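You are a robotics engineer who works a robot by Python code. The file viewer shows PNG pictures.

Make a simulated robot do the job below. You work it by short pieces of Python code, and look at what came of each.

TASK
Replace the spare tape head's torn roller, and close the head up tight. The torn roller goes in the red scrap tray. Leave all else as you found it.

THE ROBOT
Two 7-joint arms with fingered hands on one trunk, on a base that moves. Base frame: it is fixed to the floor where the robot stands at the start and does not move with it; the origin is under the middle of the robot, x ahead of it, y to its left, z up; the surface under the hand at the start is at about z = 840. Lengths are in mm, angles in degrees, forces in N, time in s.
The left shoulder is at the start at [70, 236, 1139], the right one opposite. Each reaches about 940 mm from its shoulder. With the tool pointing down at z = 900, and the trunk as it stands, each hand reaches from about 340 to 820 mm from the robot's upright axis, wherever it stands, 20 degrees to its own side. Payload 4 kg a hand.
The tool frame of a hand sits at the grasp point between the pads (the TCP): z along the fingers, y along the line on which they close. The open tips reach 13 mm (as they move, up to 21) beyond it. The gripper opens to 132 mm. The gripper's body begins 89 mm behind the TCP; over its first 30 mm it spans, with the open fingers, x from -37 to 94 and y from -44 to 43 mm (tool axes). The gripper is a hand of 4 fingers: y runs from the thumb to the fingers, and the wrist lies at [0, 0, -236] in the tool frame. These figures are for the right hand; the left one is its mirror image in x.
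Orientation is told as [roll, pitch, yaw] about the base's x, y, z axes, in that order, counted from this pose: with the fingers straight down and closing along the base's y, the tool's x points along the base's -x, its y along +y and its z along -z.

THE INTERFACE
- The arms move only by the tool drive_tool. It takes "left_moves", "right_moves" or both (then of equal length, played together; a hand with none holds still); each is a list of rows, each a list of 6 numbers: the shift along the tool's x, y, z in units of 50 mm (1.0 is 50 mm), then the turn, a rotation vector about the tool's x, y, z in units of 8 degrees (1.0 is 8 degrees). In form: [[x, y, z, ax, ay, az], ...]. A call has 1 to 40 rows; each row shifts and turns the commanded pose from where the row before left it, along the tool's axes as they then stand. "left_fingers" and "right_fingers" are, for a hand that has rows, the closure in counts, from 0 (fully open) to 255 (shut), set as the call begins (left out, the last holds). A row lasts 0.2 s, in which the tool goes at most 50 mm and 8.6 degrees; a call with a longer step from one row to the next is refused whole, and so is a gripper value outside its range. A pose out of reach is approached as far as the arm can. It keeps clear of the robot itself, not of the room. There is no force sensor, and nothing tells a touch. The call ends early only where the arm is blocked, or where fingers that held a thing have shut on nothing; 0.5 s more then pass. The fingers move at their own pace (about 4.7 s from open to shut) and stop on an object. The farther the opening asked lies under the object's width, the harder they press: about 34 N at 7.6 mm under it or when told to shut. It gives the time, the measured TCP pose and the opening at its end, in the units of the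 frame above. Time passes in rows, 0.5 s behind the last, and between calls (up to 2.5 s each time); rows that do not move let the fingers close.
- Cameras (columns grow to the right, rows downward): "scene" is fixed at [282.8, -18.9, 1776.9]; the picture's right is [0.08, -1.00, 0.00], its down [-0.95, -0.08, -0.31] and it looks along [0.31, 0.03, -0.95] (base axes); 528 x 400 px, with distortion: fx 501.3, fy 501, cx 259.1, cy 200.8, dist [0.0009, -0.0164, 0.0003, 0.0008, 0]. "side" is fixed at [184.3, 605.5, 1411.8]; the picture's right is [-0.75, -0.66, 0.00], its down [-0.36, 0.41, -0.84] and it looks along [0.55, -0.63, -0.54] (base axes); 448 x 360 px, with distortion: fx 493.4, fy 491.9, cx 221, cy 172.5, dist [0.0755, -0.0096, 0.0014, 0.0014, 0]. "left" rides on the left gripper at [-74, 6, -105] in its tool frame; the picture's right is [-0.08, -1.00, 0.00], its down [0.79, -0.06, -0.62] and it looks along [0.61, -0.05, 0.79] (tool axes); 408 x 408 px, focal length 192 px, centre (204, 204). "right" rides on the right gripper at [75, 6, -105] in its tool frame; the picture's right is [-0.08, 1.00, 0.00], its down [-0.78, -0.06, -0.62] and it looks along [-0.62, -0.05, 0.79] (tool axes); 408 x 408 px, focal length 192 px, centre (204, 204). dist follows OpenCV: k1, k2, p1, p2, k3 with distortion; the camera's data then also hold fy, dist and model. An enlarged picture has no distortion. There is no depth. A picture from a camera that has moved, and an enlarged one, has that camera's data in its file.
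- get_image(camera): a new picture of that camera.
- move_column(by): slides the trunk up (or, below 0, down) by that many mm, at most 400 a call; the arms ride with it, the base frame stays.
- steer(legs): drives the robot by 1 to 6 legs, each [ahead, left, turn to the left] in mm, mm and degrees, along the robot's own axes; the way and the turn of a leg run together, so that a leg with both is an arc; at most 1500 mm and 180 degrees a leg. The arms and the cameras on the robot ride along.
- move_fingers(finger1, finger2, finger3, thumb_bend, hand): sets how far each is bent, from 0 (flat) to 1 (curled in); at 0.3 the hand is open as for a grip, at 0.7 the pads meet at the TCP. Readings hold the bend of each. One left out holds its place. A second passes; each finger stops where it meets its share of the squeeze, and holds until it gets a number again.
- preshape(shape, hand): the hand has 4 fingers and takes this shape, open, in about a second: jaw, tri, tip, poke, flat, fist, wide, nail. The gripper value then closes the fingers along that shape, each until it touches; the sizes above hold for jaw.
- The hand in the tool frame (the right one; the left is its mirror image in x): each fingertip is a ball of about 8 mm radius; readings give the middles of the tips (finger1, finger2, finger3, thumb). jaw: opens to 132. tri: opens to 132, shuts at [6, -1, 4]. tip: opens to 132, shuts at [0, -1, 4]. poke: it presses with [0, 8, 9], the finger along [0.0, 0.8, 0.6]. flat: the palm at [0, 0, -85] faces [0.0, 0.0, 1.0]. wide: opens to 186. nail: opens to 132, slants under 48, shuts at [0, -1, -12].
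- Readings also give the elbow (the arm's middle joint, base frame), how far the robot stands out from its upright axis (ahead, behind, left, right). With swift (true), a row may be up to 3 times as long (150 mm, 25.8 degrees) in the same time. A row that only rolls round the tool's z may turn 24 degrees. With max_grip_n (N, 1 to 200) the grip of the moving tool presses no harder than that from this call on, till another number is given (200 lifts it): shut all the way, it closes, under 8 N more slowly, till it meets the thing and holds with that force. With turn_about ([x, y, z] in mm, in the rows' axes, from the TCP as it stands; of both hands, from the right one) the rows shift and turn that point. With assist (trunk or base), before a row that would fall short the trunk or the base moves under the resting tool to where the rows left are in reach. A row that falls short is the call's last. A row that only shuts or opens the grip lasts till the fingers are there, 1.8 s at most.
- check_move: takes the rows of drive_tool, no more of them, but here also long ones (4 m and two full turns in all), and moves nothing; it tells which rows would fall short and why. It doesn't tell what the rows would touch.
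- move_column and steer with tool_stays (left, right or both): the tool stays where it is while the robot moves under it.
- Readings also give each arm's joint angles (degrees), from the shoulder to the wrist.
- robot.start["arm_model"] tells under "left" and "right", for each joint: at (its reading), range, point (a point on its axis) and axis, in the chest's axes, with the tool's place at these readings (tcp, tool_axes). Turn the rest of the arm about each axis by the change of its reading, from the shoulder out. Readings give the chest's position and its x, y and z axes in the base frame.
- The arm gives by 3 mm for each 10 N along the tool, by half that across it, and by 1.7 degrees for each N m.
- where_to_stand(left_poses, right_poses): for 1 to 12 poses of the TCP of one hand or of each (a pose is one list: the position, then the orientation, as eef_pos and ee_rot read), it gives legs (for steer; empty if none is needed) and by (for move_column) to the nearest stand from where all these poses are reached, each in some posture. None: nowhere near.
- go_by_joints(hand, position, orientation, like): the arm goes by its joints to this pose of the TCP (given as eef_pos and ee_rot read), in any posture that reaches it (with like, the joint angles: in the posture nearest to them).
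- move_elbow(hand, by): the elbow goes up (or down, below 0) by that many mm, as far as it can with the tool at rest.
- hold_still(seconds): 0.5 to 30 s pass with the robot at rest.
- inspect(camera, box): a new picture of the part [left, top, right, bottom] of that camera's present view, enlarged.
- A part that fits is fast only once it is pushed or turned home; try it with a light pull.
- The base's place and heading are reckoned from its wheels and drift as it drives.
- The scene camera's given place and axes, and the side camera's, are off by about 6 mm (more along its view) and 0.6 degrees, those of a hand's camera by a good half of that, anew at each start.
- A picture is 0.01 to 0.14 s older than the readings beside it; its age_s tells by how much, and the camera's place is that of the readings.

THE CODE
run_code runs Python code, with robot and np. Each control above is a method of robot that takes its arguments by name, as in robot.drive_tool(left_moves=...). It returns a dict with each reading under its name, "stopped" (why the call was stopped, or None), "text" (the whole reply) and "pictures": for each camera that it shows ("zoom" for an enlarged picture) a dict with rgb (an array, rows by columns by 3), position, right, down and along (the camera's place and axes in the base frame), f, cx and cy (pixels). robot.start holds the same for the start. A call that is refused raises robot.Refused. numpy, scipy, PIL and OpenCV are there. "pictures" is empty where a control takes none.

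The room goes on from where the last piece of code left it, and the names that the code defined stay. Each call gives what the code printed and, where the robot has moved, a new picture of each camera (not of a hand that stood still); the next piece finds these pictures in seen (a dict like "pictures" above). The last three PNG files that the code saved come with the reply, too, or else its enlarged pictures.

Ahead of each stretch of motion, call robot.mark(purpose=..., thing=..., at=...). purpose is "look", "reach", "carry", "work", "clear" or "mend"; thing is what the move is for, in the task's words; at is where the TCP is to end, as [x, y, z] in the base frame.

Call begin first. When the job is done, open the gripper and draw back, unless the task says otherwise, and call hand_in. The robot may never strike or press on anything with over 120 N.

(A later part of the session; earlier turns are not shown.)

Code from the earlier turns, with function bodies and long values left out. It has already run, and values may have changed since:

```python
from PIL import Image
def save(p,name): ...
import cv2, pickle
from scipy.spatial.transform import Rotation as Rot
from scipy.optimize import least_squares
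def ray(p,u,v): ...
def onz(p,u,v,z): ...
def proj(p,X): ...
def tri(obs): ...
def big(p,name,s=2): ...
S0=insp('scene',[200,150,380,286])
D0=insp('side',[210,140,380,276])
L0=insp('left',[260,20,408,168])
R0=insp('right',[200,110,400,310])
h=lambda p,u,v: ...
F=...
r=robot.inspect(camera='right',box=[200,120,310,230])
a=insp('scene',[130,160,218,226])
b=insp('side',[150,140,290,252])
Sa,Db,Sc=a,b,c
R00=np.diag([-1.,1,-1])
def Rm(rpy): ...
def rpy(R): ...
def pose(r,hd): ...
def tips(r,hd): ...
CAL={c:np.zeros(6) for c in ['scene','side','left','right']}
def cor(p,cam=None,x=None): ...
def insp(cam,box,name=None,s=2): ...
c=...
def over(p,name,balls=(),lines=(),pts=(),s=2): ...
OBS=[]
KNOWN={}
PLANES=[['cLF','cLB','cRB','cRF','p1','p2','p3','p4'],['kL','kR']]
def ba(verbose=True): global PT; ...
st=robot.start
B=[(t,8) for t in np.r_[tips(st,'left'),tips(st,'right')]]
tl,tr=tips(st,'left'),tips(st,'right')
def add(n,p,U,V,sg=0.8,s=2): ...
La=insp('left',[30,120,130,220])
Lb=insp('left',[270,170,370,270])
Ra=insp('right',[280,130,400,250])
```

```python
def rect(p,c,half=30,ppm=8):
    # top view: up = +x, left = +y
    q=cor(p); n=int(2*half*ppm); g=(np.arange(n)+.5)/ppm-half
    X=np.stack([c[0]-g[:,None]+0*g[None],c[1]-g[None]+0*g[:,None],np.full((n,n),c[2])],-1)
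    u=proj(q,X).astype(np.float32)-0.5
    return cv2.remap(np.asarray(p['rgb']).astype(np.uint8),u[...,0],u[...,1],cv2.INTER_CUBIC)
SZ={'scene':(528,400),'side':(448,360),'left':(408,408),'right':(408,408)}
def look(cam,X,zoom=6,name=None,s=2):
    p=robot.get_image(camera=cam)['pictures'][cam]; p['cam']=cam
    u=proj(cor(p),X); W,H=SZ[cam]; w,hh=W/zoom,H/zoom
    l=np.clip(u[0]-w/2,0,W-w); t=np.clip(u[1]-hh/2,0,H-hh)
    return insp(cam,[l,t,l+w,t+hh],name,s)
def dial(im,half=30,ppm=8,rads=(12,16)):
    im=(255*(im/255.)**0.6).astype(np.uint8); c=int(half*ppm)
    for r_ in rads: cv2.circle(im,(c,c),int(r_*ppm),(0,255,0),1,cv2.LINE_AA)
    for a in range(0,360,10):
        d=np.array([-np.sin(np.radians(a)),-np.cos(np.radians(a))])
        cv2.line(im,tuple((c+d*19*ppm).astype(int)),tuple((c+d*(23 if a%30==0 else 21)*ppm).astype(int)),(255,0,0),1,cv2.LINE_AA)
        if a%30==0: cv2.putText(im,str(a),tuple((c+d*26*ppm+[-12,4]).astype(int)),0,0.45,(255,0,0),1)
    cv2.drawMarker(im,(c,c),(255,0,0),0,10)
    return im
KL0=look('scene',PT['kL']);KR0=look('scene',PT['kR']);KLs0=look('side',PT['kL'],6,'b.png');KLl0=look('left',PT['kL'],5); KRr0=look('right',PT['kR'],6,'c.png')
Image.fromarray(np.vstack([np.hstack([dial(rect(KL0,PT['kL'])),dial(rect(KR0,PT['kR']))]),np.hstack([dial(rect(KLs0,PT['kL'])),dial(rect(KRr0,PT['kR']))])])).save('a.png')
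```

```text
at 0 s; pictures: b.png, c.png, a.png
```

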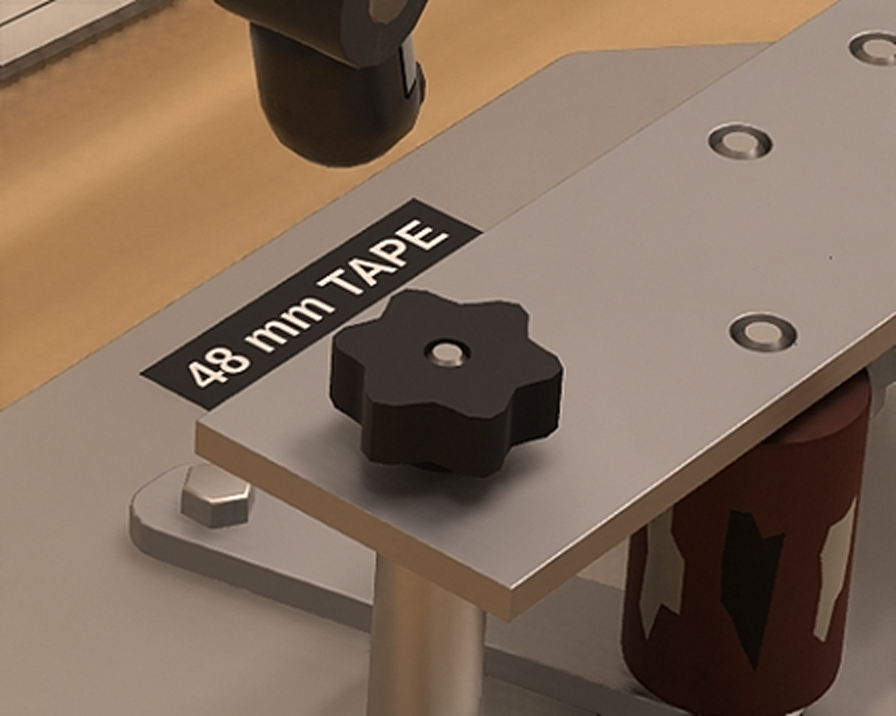

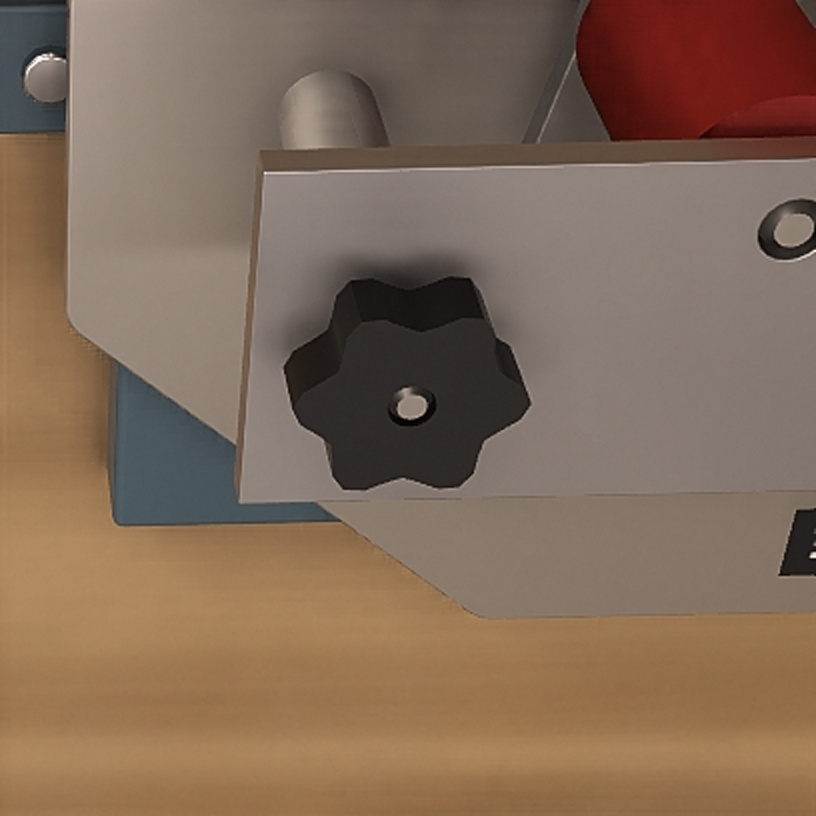

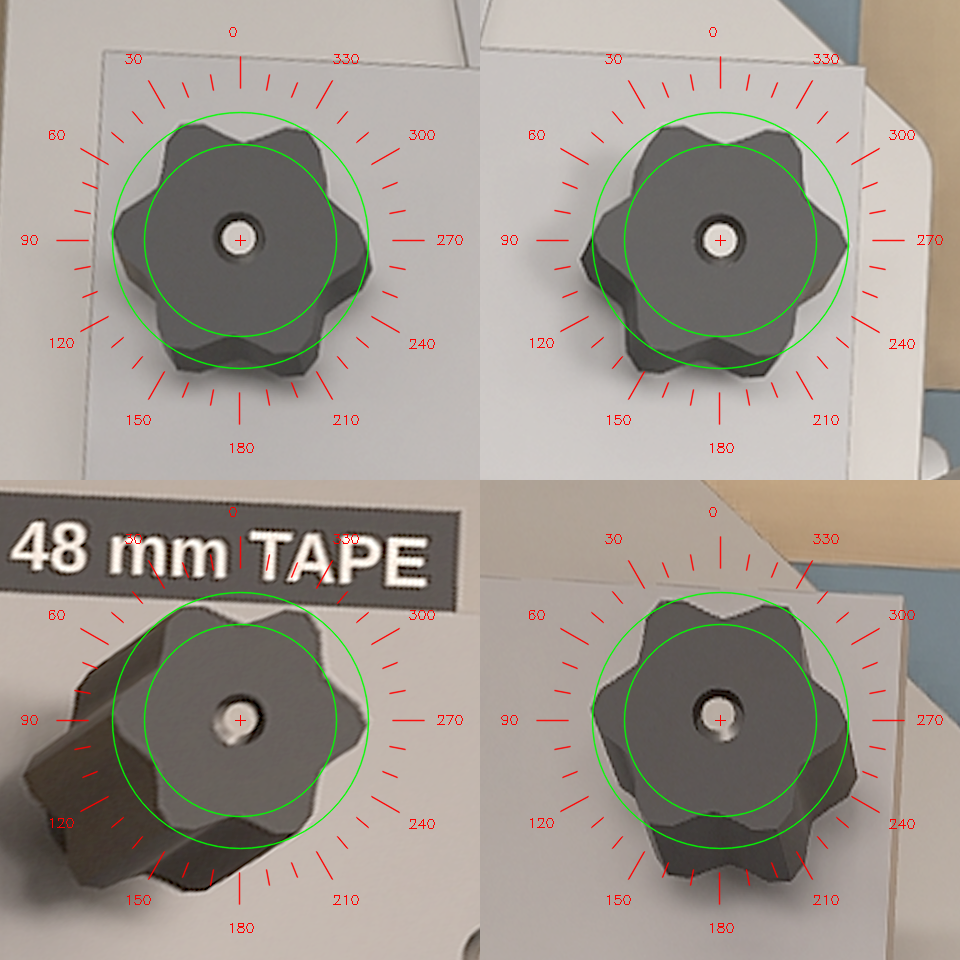

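```python
SF=insp('scene',[0,0,528,400]); q=cor(SF); SF0=SF
for n,(u,v,z) in dict(tabFL=(10,289,840),tabFR=(527,357,840),cardL=(137,102,840),cardR=(337,141,840),key1=(387,145,840),key2=(386,103,840),trayBL=(455,153,870),roller=(509,137,840)).items(): print(n,onz(q,u,v,z))
CMD={'left':[np.array(st['left_eef_pos'],float),Rm([0,0,0])],'right':[np.array([433.0,-220.3,1093.8]),Rm([0,0,0])]}
YAW={'left':0.,'right':0.}
LAST=st
def cnt(g): return int(np.clip(round(255*(1-g/132)),0,255))
def rows_from(hd,poses):
    p,R=CMD[hd]; out=[]
    for P,Q in poses:
        out.append(list(map(float,np.r_[R.T@(P-p)/50,np.degrees(Rot.from_matrix(R.T@Q).as_rotvec())/8]))); p,R=P,Q
    return out
def path(hd,wps,step=40,astep=8.3,n=None):
    # wps: list of (x,y,z,yaw); straight pieces
    cur=np.r_[CMD[hd][0],YAW[hd]]; out=[]
    for w in wps:
        sp=w[4] if len(w)>4 else step; w=np.array(w[:4],float)
        k=n or max(1,int(np.ceil(max(np.linalg.norm(w[:3]-cur[:3])/sp,abs(w[3]-cur[3])/astep)-1e-9)))
        out+=[cur+(w-cur)*(i+1)/k for i in range(k)]; cur=w
    return out
def toposes(pl): return [(np.array(w[:3]),Rm([0,0,w[3]])) for w in pl]
def show(r,hd):
    p,R=pose(r,hd)
    print('t',r['time'],'stop',r['stopped'],hd,p,r[hd+'_ee_rot'],'err',p-CMD[hd][0],np.degrees(Rot.from_matrix(R@CMD[hd][1].T).as_rotvec()),'gap',r[hd+'_finger_gap'])
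    print('  tips',r[hd+'_fingertips'],'J',r[hd+'_joint angles'])
def run(hd,pl,gap=None,grip=None,poses=None,**kw):
    global LAST
    poses=poses or toposes(pl); a={hd+'_moves':rows_from(hd,poses)}
    if gap is not None: a[hd+'_fingers']=cnt(gap)
    if grip is not None: a['max_grip_n']=grip
    r=robot.drive_tool(**a,**kw); CMD[hd]=list(poses[-1]); YAW[hd]=float(pl[-1][3]); LAST=r; show(r,hd)
    if r['stopped']: print(r['text'])
    return r
def chk(hd,pl): print(robot.check_move(**{hd+'_moves':rows_from(hd,toposes(pl))})['text'])
def here(hd): return np.r_[CMD[hd][0],YAW[hd]]
kL,kR=PT['kL'].copy(),PT['kR'].copy()
chk('left',[np.r_[kL[:2],955,y] for y in [-32.6,27,87,147,207,267,297,327]])
chk('left',[np.r_[kL[:2],955,y] for y in [-32.6,-62,-92.6]])
chk('right',[np.r_[kR[:2],955,y] for y in [-32.6,27,87,147,207,267,297,327]])
chk('right',[np.r_[kR[:2],955,y] for y in [-32.6,-62,-92.6]])
```

```text
tabFL [387.94 453.72 840.  ]
tabFR [ 342.78 -495.    840.  ]
cardL [795.96 279.99 840.  ]
cardR [ 739.41 -143.66  840.  ]
key1 [ 738.63 -246.07  840.  ]
key2 [ 835.83 -244.06  840.  ]
trayBL [ 717.58 -372.46  870.  ]
roller [ 776.93 -496.77  840.  ]
left hand would fall short: row 7, 8 (row 7: joint 5, 7 at its end (1 is at the shoulder); short by 1.0 mm and 15.0 degrees; another posture of the arm reaches the last pose; with assist the robot looks for a place from which the rows are in reach)
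left fingertips at the last pose, as now bent (base frame): [[610.0, 103.0, 950.0], [591.0, 116.0, 950.0], [572.0, 128.0, 950.0], [509.0, -10.0, 951.0]]
left hand would fall short: row 3 (row 3: joint 3, 7 at its end (1 is at the shoulder); short by 2.0 mm and 4.0 degrees; another posture of the arm reaches the last pose; with assist the robot looks for a place from which the rows are in reach)
left fingertips at the last pose, as now bent (base frame): [[624.0, 28.0, 950.0], [625.0, 50.0, 950.0], [626.0, 73.0, 950.0], [475.0, 57.0, 951.0]]
right hand would fall short: row 6, 7, 8 (row 6: joint 3, 7 at its end (1 is at the shoulder); short by 1.0 mm and 15.0 degrees; another posture of the arm reaches the last pose; with assist the robot looks for a place from which the rows are in reach)
right fingertips at the last pose, as now bent (base frame): [[561.0, -87.0, 951.0], [580.0, -99.0, 951.0], [599.0, -112.0, 951.0], [499.0, -224.0, 952.0]]
every row is in reach
right fingertips at the last pose, as now bent (base frame): [[615.0, -142.0, 951.0], [614.0, -165.0, 951.0], [613.0, -188.0, 951.0], [465.0, -158.0, 952.0]]
at 0 s; pictures: scene, side, 037_zoom.png
```

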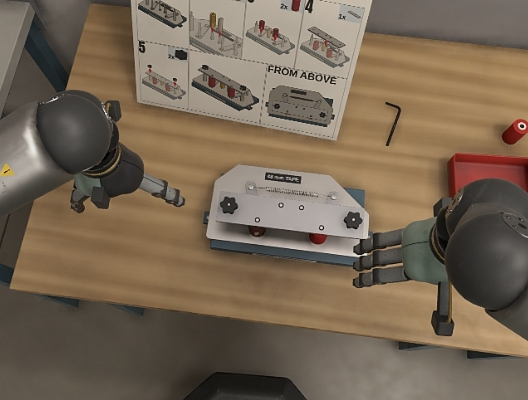

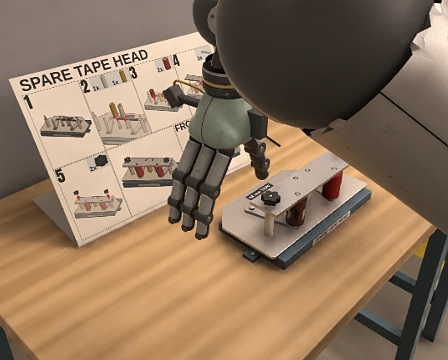

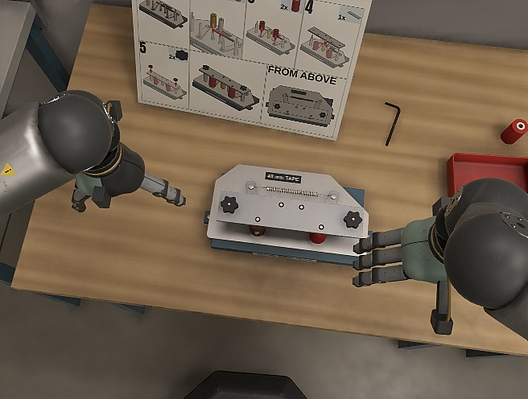

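```python
robot.mark(purpose='reach',thing='left star knob of the tape head',at=[kL[0],kL[1],955])
r=robot.preshape(shape='tip',hand='left'); show(r,'left')
def smooth(hd,ctrl,n):
    # Bezier from the present pose through control points, eased
    P=np.array([here(hd)]+[np.array(c,float) for c in ctrl]); out=[]
    for i in range(1,n+1):
        t=i/n; t=0.5*t+0.5*(3*t*t-2*t**3); Q=P.copy()
        while len(Q)>1: Q=Q[:-1]*(1-t)+Q[1:]*t
        out.append(Q[0])
    return out
r=run('left',smooth('left',[[kL[0],kL[1],1030,-32.6],[kL[0],kL[1],980,-32.6]],14),gap=46)
```

```text
t 0.9 stop None left [ 522.8  200.2 1041.3] [0.0, 0.0, -0.1] err [ 0.2 -0.3  0.3] [ 0.   0.  -0.1] gap 132.0
  tips [[-22.8, 98.5, -9.3], [0.0, 73.7, 5.1], [22.7, 98.3, -9.0], [0.3, -76.1, 2.9]] J [134.9, 31.6, -117.6, 98.4, -83.8, 36.4, -120.6]
t 4.8 stop None left [550.5  52.1 981.3] [0.1, 0.2, -32.7] err [-1.18 -1.77  1.3 ] [ 0.19  0.11 -0.1 ] gap 45.6
  tips [[-23.2, 102.7, -13.6], [-0.4, 31.5, 5.0], [23.0, 102.3, -12.5], [0.1, -32.9, 3.9]] J [130.7, 9.4, -123.7, 89.9, -64.5, 40.0, -135.2]
at 5 s; pictures: scene, left, side
```

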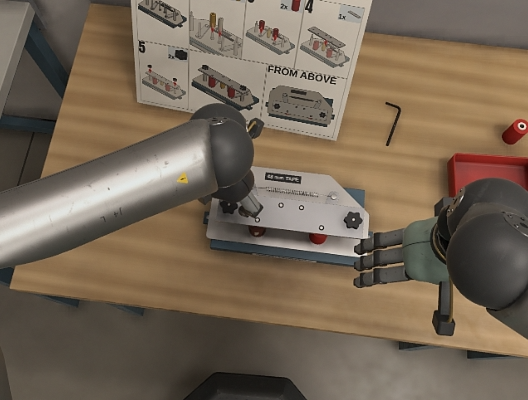

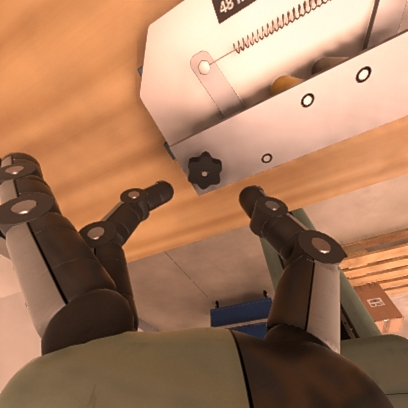

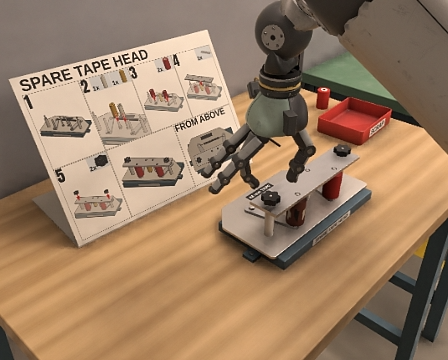

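```python
L1=insp('left',[140,110,290,260]); over(L1,'a.png',[(t,8.5) for t in tips(r,'left')],pts=[PT[k] for k in ['kL','p1','cLF','cLB']])
D1=insp('side',[200,130,370,266]); over(D1,'b.png',[(t,8.5) for t in tips(r,'left')],pts=[PT[k] for k in ['kL','kR','p1','cLF','cLB','cRF','cRB']])
D2=insp('side',[300,75,400,155],'c.png')
CAMT={'left':np.array([-74.3,5.9,-105]),'right':np.array([75.3,5.9,-105])}
p,R=pose(r,'left'); print(L1['position'],R.T@(L1['position']-p), seen['left']['position'], r['pictures'].keys()); print(r['text'])
```

```text
[ 616.3   17.9 1084.8] [ -73.49    6.95 -103.75] [ 616.3   17.9 1084.8] dict_keys([])
time: 4.8
left_eef_pos: [550.5, 52.1, 981.3]
left_ee_rot: [0.1, 0.2, -32.7]
left_finger_gap: 45.6
left_shape: tip
left_bend: [0.01, 0.56, 0.01, 0.56]
left_fingertips: [[-23.2, 102.7, -13.6], [-0.4, 31.5, 5.0], [23.0, 102.3, -12.5], [0.1, -32.9, 3.9]]
left_joint angles: [130.7, 9.4, -123.7, 89.9, -64.5, 40.0, -135.2]
left_elbow: [346.6, 265.5, 1352.4]
right_eef_pos: [432.3, -220.5, 1093.6]
right_ee_rot: [-0.1, 0.1, 0.0]
right_finger_gap: 131.9
right_shape: jaw
right_bend: [0.3, 0.3, 0.3, 0.3]
right_fingertips: [[23.1, 73.5, 4.7], [0.4, 73.8, 4.8], [-23.2, 74.2, 4.8], [0.0, -75.7, 3.6]]
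right_joint angles: [151.6, 38.7, -120.6, 114.6, -83.8, 46.0, 65.4]
right_elbow: [222.1, -436.0, 1386.0]
left joints allow a turn about the tool's z of: [50.0, -310.0]
trunk travel left (down, up): [-618.0, 322.0]
robot x, y, heading: [0.4, -2.5, -0.2]
stands out: [645.0, 288.0, 340.0, 512.0]
chest position: [3.4, -0.8, 1138.8]
chest axes: [[1.0, 0.0, -0.0033], [0.0, 1.0, 0.0008], [0.0033, -0.0008, 1.0]]
at 5 s; pictures: a.png, b.png, c.png
```

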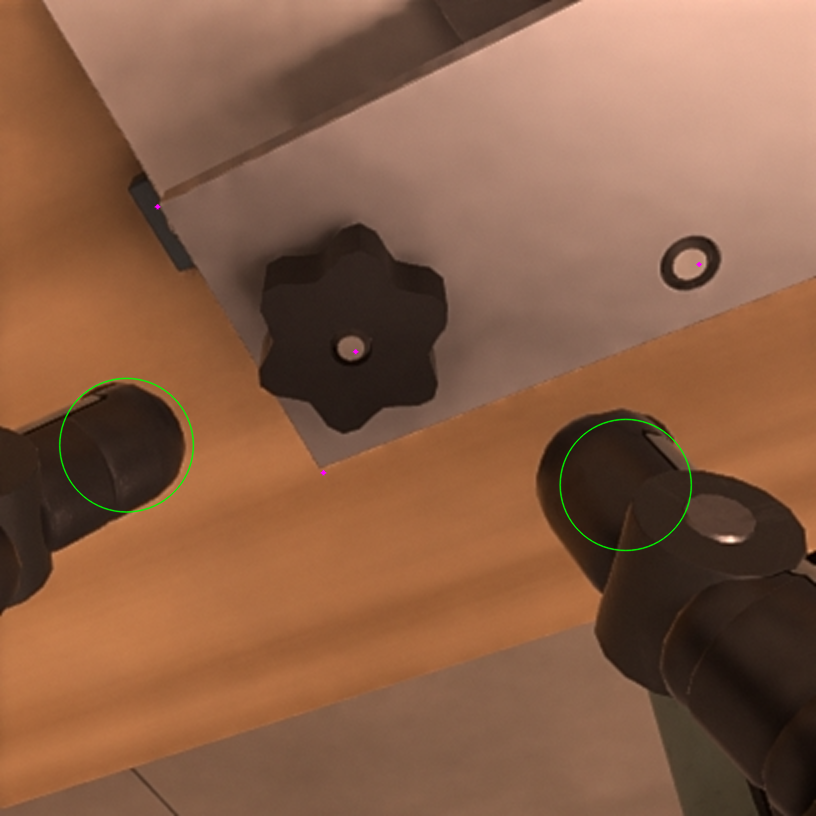

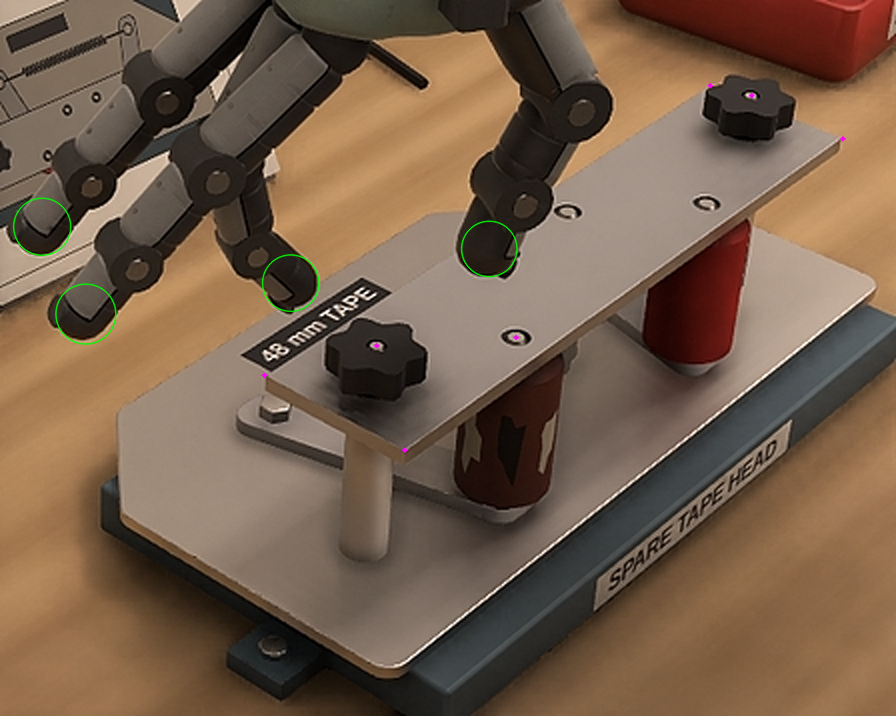

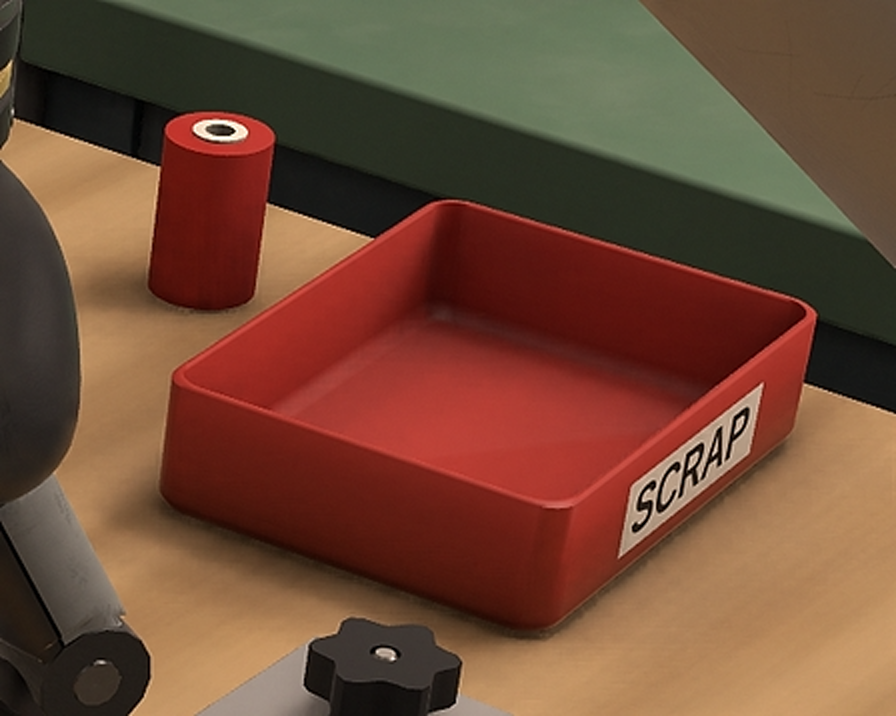

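```python
add('kL',L1,351,348);add('p1',L1,690,263);add('cLF',L1,323,468);add('cLB',L1,158,204)
add('kR',D1,750,95);add('cRF',D1,840,138);add('kR',D2,385,654,1.5)
t=tips(r,'left')
for i,(U,V) in enumerate([(42,225),(86,312),(289,281),(488,246)]):
    KNOWN['u%d'%i]=(t[i],0.8); add('u%d'%i,D1,U,V,1.5)
S2=insp('scene',[440,100,528,166],'a.png')
ba()
```

```text
scene [ 0.22 -3.65  7.12  0.2   0.13  0.09] [2.85 2.75 2.19 0.2  0.21 0.15]
side [-0.17 -2.64 -1.79  0.05  0.34 -0.09] [2.16 2.33 3.05 0.19 0.18 0.18]
left [-0.84 -2.3  -3.37  0.21 -0.21 -0.16] [0.86 1.19 1.19 0.21 0.2  0.15]
right [ 0.99  0.5   0.43 -0.03  0.07 -0.1 ] [1.27 1.25 1.85 0.19 0.19 0.17]
boltL [553.31  97.23 851.98] [0.92 1.02 1.6 ]
cLB [580.53  72.19 932.27] [0.79 0.72 1.02]
cLF [525.05  74.25 932.12] [0.71 0.68 1.01]
cRB [ 569.02 -182.9   932.2 ] [0.98 1.   1.04]
cRF [ 513.35 -180.4   932.19] [0.87 0.93 1.05]
hexL [612.85  22.25 877.11] [0.95 0.93 1.4 ]
kL [551.8   53.63 947.21] [0.72 0.68 1.03]
kR [ 542.17 -161.83  947.24] [0.86 0.89 1.08]
p1 [532.56   2.83 932.25] [0.71 0.69 1.01]
p2 [562.63 -36.76 932.21] [0.82 0.79 1.03]
p3 [561.05 -72.76 932.23] [0.82 0.79 1.03]
p4 [ 527.46 -109.17  932.26] [0.8  0.81 1.03]
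tl0 [ 544.81  274.56 1036.72] [0.62 0.63 0.64]
tl1 [ 522.65  274.19 1035.84] [0.61 0.61 0.62]
tl2 [ 499.04  274.47 1036.16] [0.6  0.61 0.63]
tl3 [ 522.5   124.07 1037.12] [0.55 0.57 0.61]
tr0 [ 410.34 -146.16 1088.59] [0.56 0.56 0.69]
tr1 [ 433.2  -145.93 1088.5 ] [0.56 0.56 0.69]
tr2 [ 456.57 -145.65 1088.43] [0.56 0.56 0.69]
u0 [625.61 125.91 995.12] [0.7  0.71 0.7 ]
u1 [568.51  81.77 974.6 ] [0.9  2.79 1.42]
u2 [585.78 142.14 995.73] [0.9  7.04 1.37]
u3 [532.84  24.44 977.56] [0.68 0.73 0.71]
rms 8.867525050750816 [('u1', 'side', array([65.3, -7. ])), ('u2', 'side', array([-60.6,   5.2]))]
at 5 s; pictures: a.png
```

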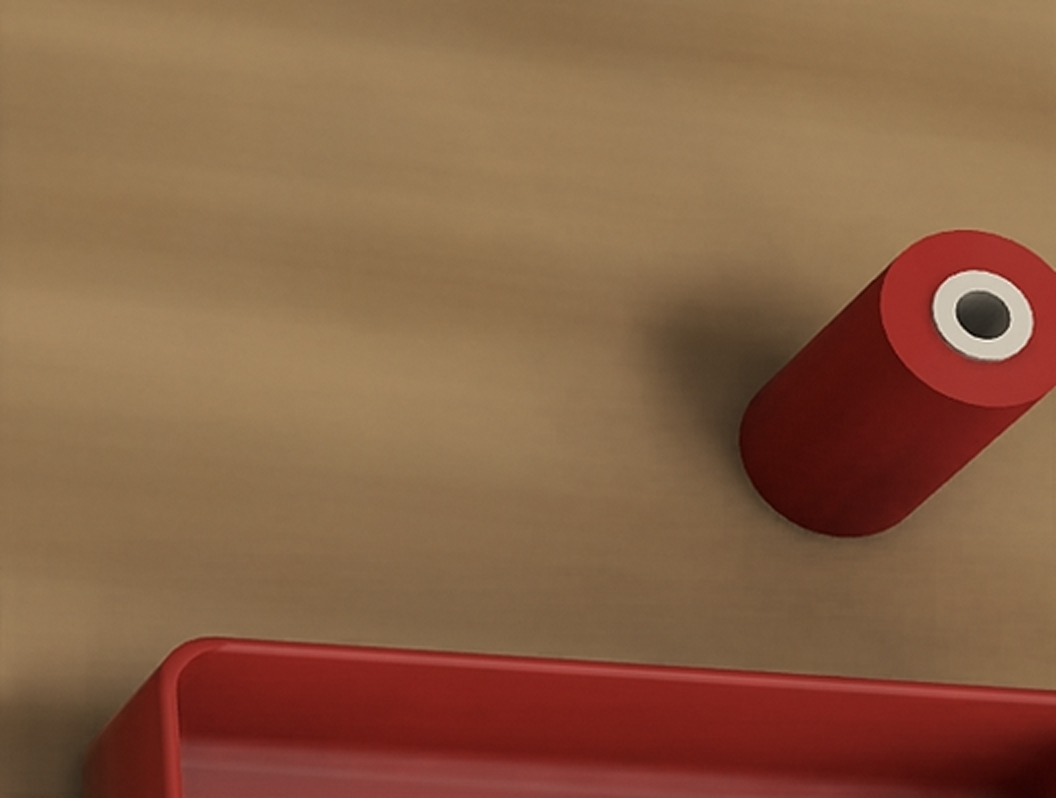

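```python
KNOWN['u1'],KNOWN['u2']=KNOWN['u2'],KNOWN['u1']
add('spare',S2,983,315);add('spare',D2,220.5,130)
add('trayBL',S2,184,645,4);add('trayBL',D2,174,380,3)
ba()
kL,kR=PT['kL'].copy(),PT['kR'].copy()
y0=-32.6
r=run('left',path('left',[[kL[0]+.4,kL[1]+.6,956,y0,12],[kL[0]+.4,kL[1]+.6,948.3,y0,5]]))
a=insp('left',[140,150,290,300]); over(a,'a.png',[(t,8.5) for t in tips(r,'left')],pts=[kL])
b=look('side',kL,5,'b.png')
```

```text
scene [ 0.53 -3.84  7.64  0.19  0.12  0.13] [2.83 2.65 2.18 0.19 0.21 0.12]
side [ 0.39 -2.69 -1.64  0.04  0.3  -0.05] [1.91 2.31 2.68 0.18 0.15 0.18]
left [-0.81 -2.53 -3.25  0.21 -0.21 -0.15] [0.85 1.18 1.15 0.21 0.2  0.15]
right [ 1.07  0.34  0.77 -0.02  0.06 -0.09] [1.27 1.24 1.84 0.19 0.19 0.16]
boltL [553.42  97.23 851.78] [0.89 1.01 1.53]
cLB [580.62  72.12 932.  ] [0.75 0.72 0.96]
cLF [525.13  74.2  931.84] [0.68 0.68 0.95]
cRB [ 568.96 -182.88  931.92] [0.94 1.   0.98]
cRF [ 513.34 -180.33  931.89] [0.83 0.93 0.99]
hexL [612.94  22.21 876.85] [0.9  0.93 1.33]
kL [551.89  53.57 946.92] [0.69 0.68 0.97]
kR [ 542.16 -161.79  946.93] [0.83 0.89 1.02]
p1 [532.63   2.79 931.97] [0.68 0.69 0.95]
p2 [562.67 -36.78 931.93] [0.79 0.79 0.97]
p3 [561.07 -72.77 931.94] [0.79 0.79 0.97]
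p4 [ 527.47 -109.14  931.97] [0.78 0.81 0.98]
spare [ 774.56 -493.83  893.16] [2.56 3.13 2.82]
tl0 [ 544.77  274.52 1036.71] [0.62 0.62 0.63]
tl1 [ 522.6   274.15 1035.83] [0.61 0.6  0.62]
tl2 [ 499.    274.43 1036.16] [0.6  0.61 0.62]
tl3 [ 522.52  124.01 1037.07] [0.54 0.57 0.61]
tr0 [ 410.34 -146.12 1088.59] [0.56 0.56 0.69]
tr1 [ 433.19 -145.89 1088.49] [0.56 0.56 0.69]
tr2 [ 456.56 -145.63 1088.42] [0.56 0.56 0.69]
trayBL [ 711.76 -367.43  879.2 ] [2.47 2.84 3.32]
u0 [625.58 125.9  995.09] [0.69 0.7  0.69]
u1 [586.47 150.48 994.18] [0.67 0.69 0.68]
u2 [568.04  78.48 976.44] [0.68 0.71 0.69]
u3 [532.81  24.47 977.5 ] [0.67 0.73 0.7 ]
rms 0.3518259993703312 []
t 6.3 stop None left [552.5  53.9 948.8] [0.1, 0.3, -32.7] err [ 0.21 -0.27  0.5 ] [ 0.25  0.2  -0.1 ] gap 45.6
  tips [[-23.2, 102.7, -13.6], [-0.4, 31.5, 5.0], [23.0, 102.3, -12.5], [0.1, -32.9, 3.9]] J [127.5, 9.9, -124.3, 91.2, -62.7, 36.2, -133.9]
at 6 s; pictures: scene, left, side, a.png, b.png
```

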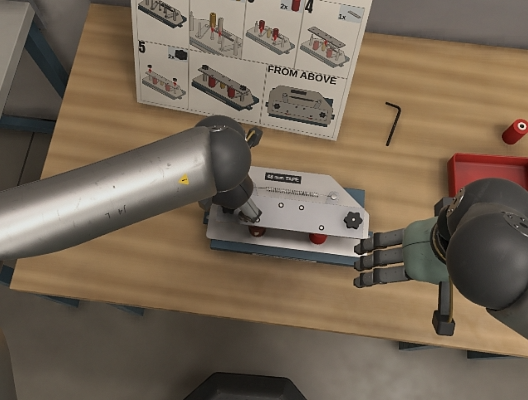

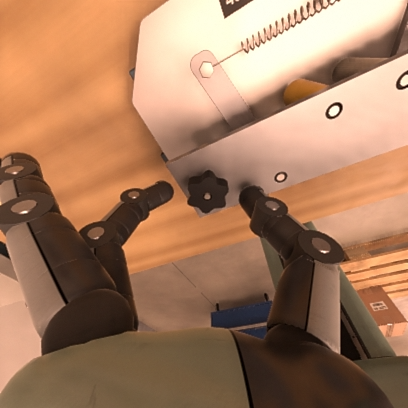

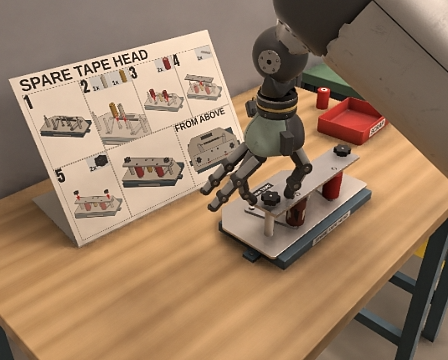

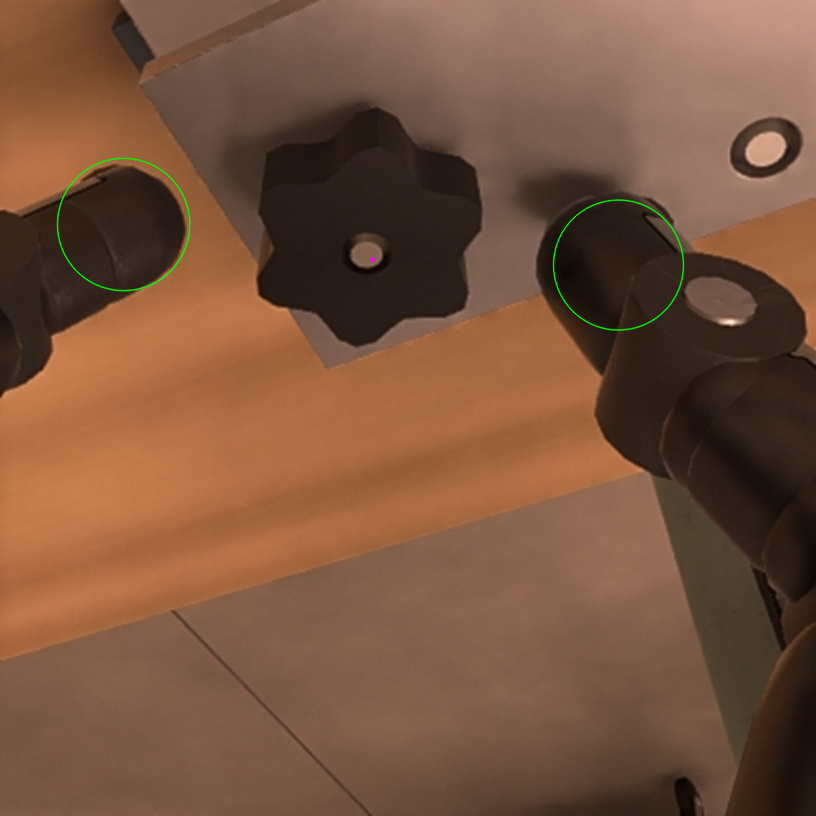

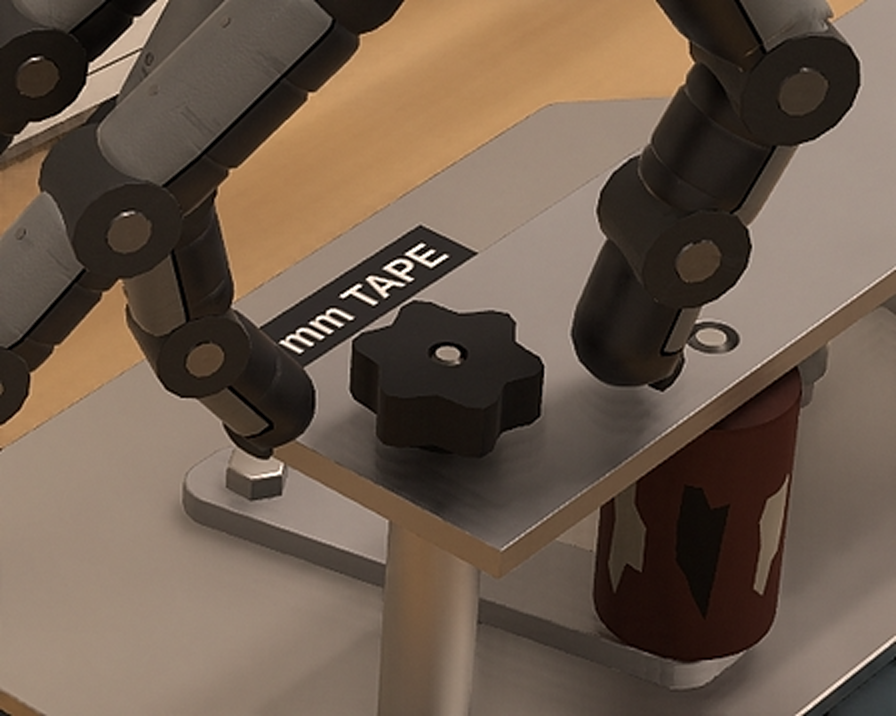

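```python
add('kL',a,367,254);add('p1',a,766,148);add('cLF',a,328,368);add('cLB',a,139,82)
robot.mark(purpose='work',thing='left star knob: unscrew',at=[kL[0],kL[1],950])
w=here('left'); w[2]=947.3
r=run('left',[w,w],gap=14)
def views(hd,X=None,side=True):
    a=insp(hd,[150,140,270,260]); big(a,'a.png')
    b=look('side',CMD[hd][0] if X is None else X,6,'b.png') if side else None
    return a,b
a,b=views('left',kL); G0=(a,b,r)
```

```text
t 7.1 stop None left [552.   53.9 948.8] [0.1, 0.3, -32.7] err [-0.29 -0.27  1.5 ] [ 0.25  0.2  -0.1 ] gap 23.9
  tips [[-23.6, 102.5, -12.1], [0.7, 20.2, 5.3], [23.1, 102.0, -11.9], [-0.7, -22.4, 3.8]] J [127.4, 9.9, -124.3, 91.2, -62.6, 36.1, -133.8]
at 7 s; pictures: scene, left, side, a.png, b.png
```

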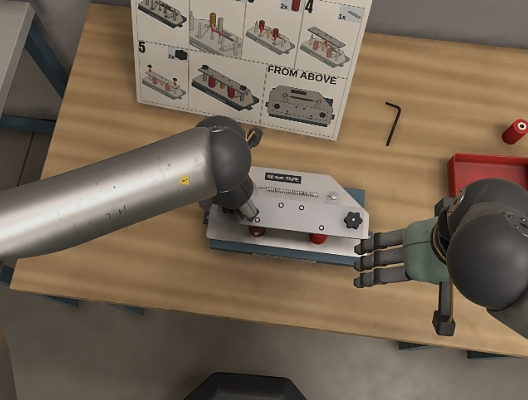

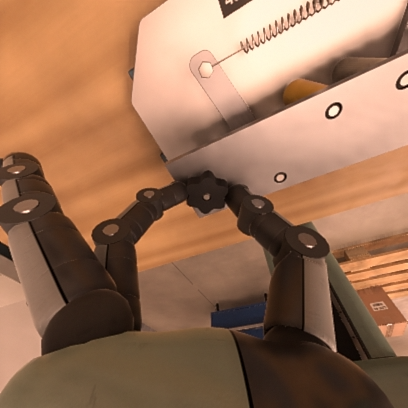

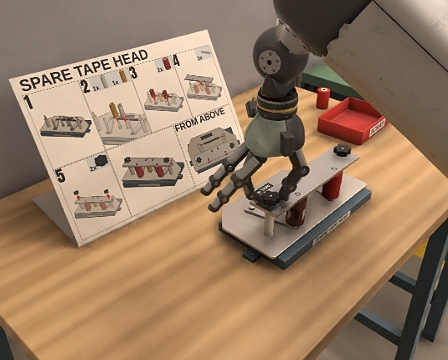

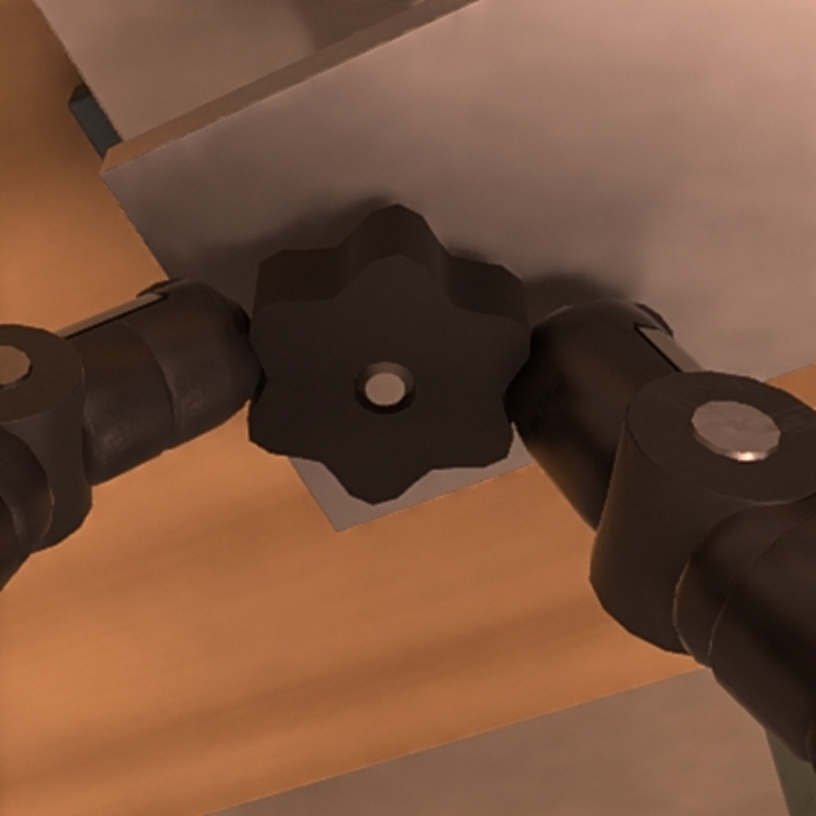

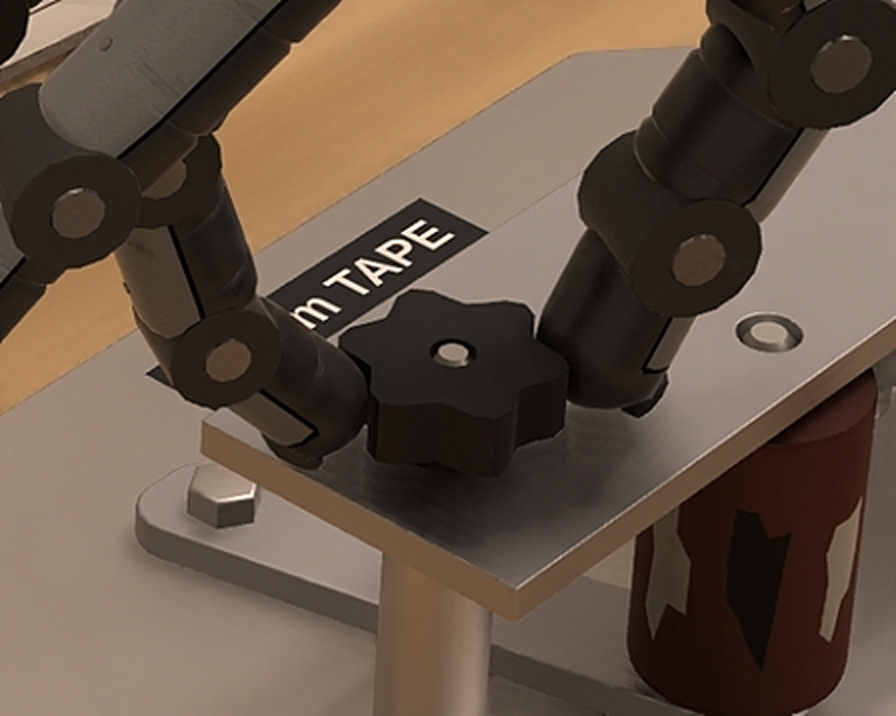

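```python
c=here('left')
pl=[np.r_[c[0]-.2,c[1]-.2,947.3+1.3*a_/120,y0+a_] for a_ in [4,9,16,24,32,40,48,56,64,72,80,88,96,104,112,120]]
r=run('left',pl); a,b=views('left',kL); G1=(a,b,r)
```

```text
t 10.7 stop None left [551.1  52.4 946.1] [0.1, 0.2, 87.4] err [-0.99 -1.57 -2.5 ] [-0.2   0.11 -0.  ] gap 24.7
  tips [[-23.0, 78.0, 4.4], [0.9, 18.3, 3.3], [23.2, 78.5, 4.0], [0.3, -21.0, 3.2]] J [121.9, 12.6, -115.5, 89.8, -72.0, 31.1, -17.6]
at 11 s; pictures: scene, left, side, a.png, b.png
```

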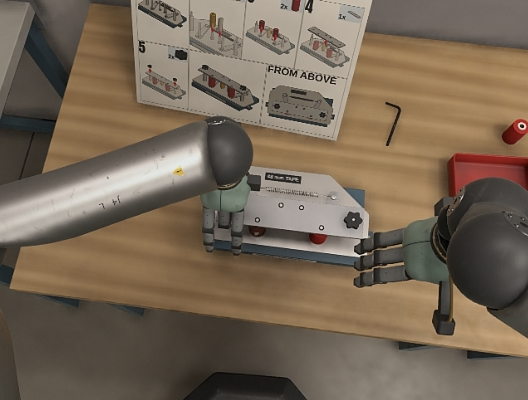

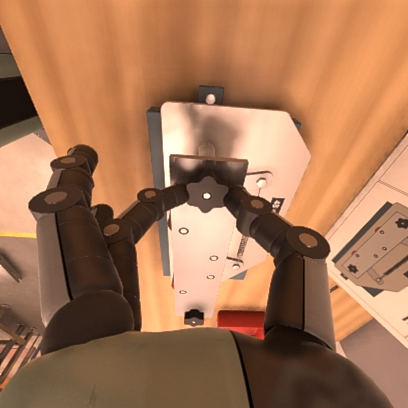

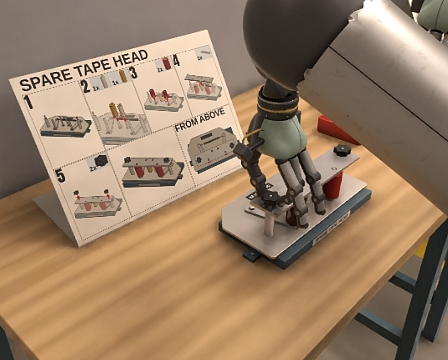

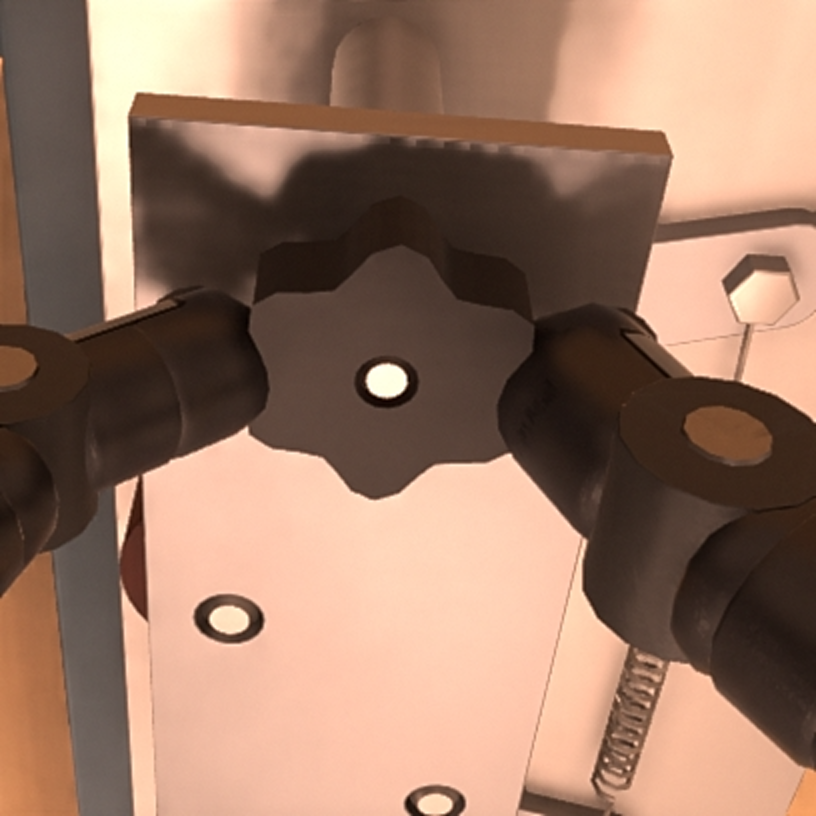

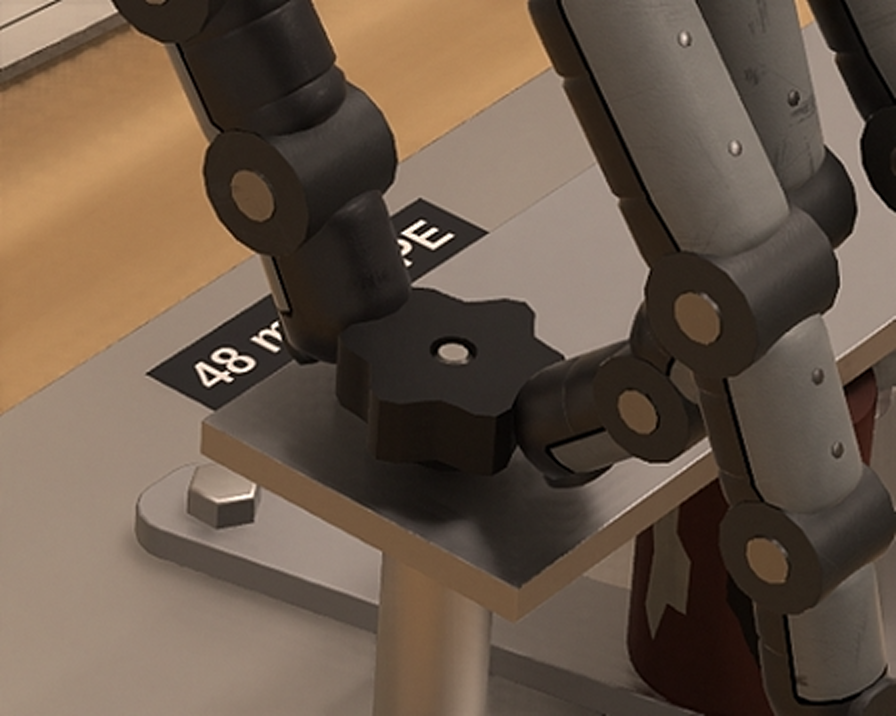

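```python
print(r['text'])
def crop(p,box,s=5):
    im=np.asarray(p['rgb']).astype(np.uint8)[box[1]:box[3],box[0]:box[2]]
    im=(255*(im/255.)**0.55).astype(np.uint8)
    return cv2.resize(im,None,fx=s,fy=s,interpolation=cv2.INTER_CUBIC)
bx=[160,135,295,245]
Image.fromarray(np.hstack([crop(G0[1],bx,4),crop(G1[1],bx,4)])).save('a.png')
A=crop(G0[1],bx,7)[...,0];Bq=crop(G1[1],bx,7)[...,0]
Image.fromarray(np.stack([A,Bq,Bq],-1)).save('b.png')
a=G1[0]
add('kL',a,387,381);add('p1',a,229.5,619);add('cLF',a,129,118);add('cLB',a,672,157);add('p2',a,435,804);add('hexL',a,765,296)
ba()
```

```text
time: 10.7
left_eef_pos: [551.1, 52.4, 946.1]
left_ee_rot: [0.1, 0.2, 87.4]
left_finger_gap: 24.7
left_shape: tip
left_bend: [0.27, 0.64, 0.27, 0.62]
left_fingertips: [[-23.0, 78.0, 4.4], [0.9, 18.3, 3.3], [23.2, 78.5, 4.0], [0.3, -21.0, 3.2]]
left_joint angles: [121.9, 12.6, -115.5, 89.8, -72.0, 31.1, -17.6]
left_elbow: [369.6, 284.4, 1311.1]
right_eef_pos: [432.7, -222.1, 1092.4]
right_ee_rot: [0.0, 0.2, 0.0]
right_finger_gap: 131.9
right_shape: jaw
right_bend: [0.3, 0.3, 0.3, 0.3]
right_fingertips: [[23.1, 73.5, 4.7], [0.4, 73.8, 4.8], [-23.2, 74.2, 4.8], [0.0, -75.7, 3.6]]
right_joint angles: [151.6, 38.7, -120.4, 114.8, -83.7, 46.0, 65.6]
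right_elbow: [222.1, -436.0, 1386.0]
left joints allow a turn about the tool's z of: [170.0, -190.0]
trunk travel left (down, up): [-618.0, 322.0]
robot x, y, heading: [0.5, -2.5, -0.2]
stands out: [617.0, 288.0, 357.0, 513.0]
chest position: [4.5, -1.1, 1139.0]
chest axes: [[1.0, -0.0001, -0.0045], [0.0001, 1.0, 0.0015], [0.0045, -0.0015, 1.0]]
scene [ 0.27 -4.14  8.02  0.16  0.15  0.14] [2.58 2.32 2.1  0.16 0.17 0.11]
side [ 0.2  -2.97 -1.63  0.01  0.32 -0.05] [1.76 2.24 2.61 0.18 0.13 0.17]
left [ 0.5  -2.16 -3.92  0.22 -0.46 -0.25] [0.55 0.67 0.88 0.17 0.18 0.11]
right [ 0.94  0.23  0.81 -0.01  0.06 -0.08] [1.19 1.22 1.74 0.19 0.19 0.16]
boltL [553.34  97.12 851.65] [0.54 0.78 1.39]
cLB [580.52  71.8  931.86] [0.3  0.29 0.79]
cLF [525.08  74.04 931.75] [0.28 0.3  0.78]
cRB [ 568.83 -183.05  931.78] [0.7  0.77 0.83]
cRF [ 513.21 -180.49  931.76] [0.6  0.72 0.84]
hexL [612.87  21.97 876.62] [0.46 0.55 1.18]
kL [551.83  53.3  946.83] [0.27 0.29 0.8 ]
kR [ 542.03 -161.95  946.84] [0.59 0.67 0.87]
p1 [532.56   2.52 931.81] [0.3  0.34 0.79]
p2 [562.58 -36.92 931.76] [0.41 0.51 0.81]
p3 [560.98 -72.95 931.81] [0.51 0.53 0.82]
p4 [ 527.37 -109.32  931.83] [0.52 0.58 0.82]
spare [ 774.36 -494.13  892.88] [2.22 2.68 2.67]
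tl0 [ 544.76  274.5  1036.72] [0.61 0.61 0.63]
tl1 [ 522.59  274.13 1035.84] [0.61 0.6  0.62]
tl2 [ 498.99  274.41 1036.17] [0.6  0.61 0.63]
tl3 [ 522.5   123.91 1037.05] [0.52 0.54 0.61]
tr0 [ 410.33 -146.13 1088.59] [0.55 0.56 0.69]
tr1 [ 433.17 -145.91 1088.49] [0.56 0.56 0.69]
tr2 [ 456.53 -145.65 1088.42] [0.56 0.56 0.69]
trayBL [ 711.56 -367.69  878.97] [2.23 2.57 3.22]
u0 [625.53 125.87 995.08] [0.68 0.7  0.69]
u1 [586.43 150.45 994.17] [0.67 0.69 0.68]
u2 [568.    78.45 976.43] [0.66 0.71 0.69]
u3 [532.76  24.45 977.49] [0.66 0.72 0.69]
rms 0.3640467448685687 []
at 11 s; pictures: a.png, b.png
```

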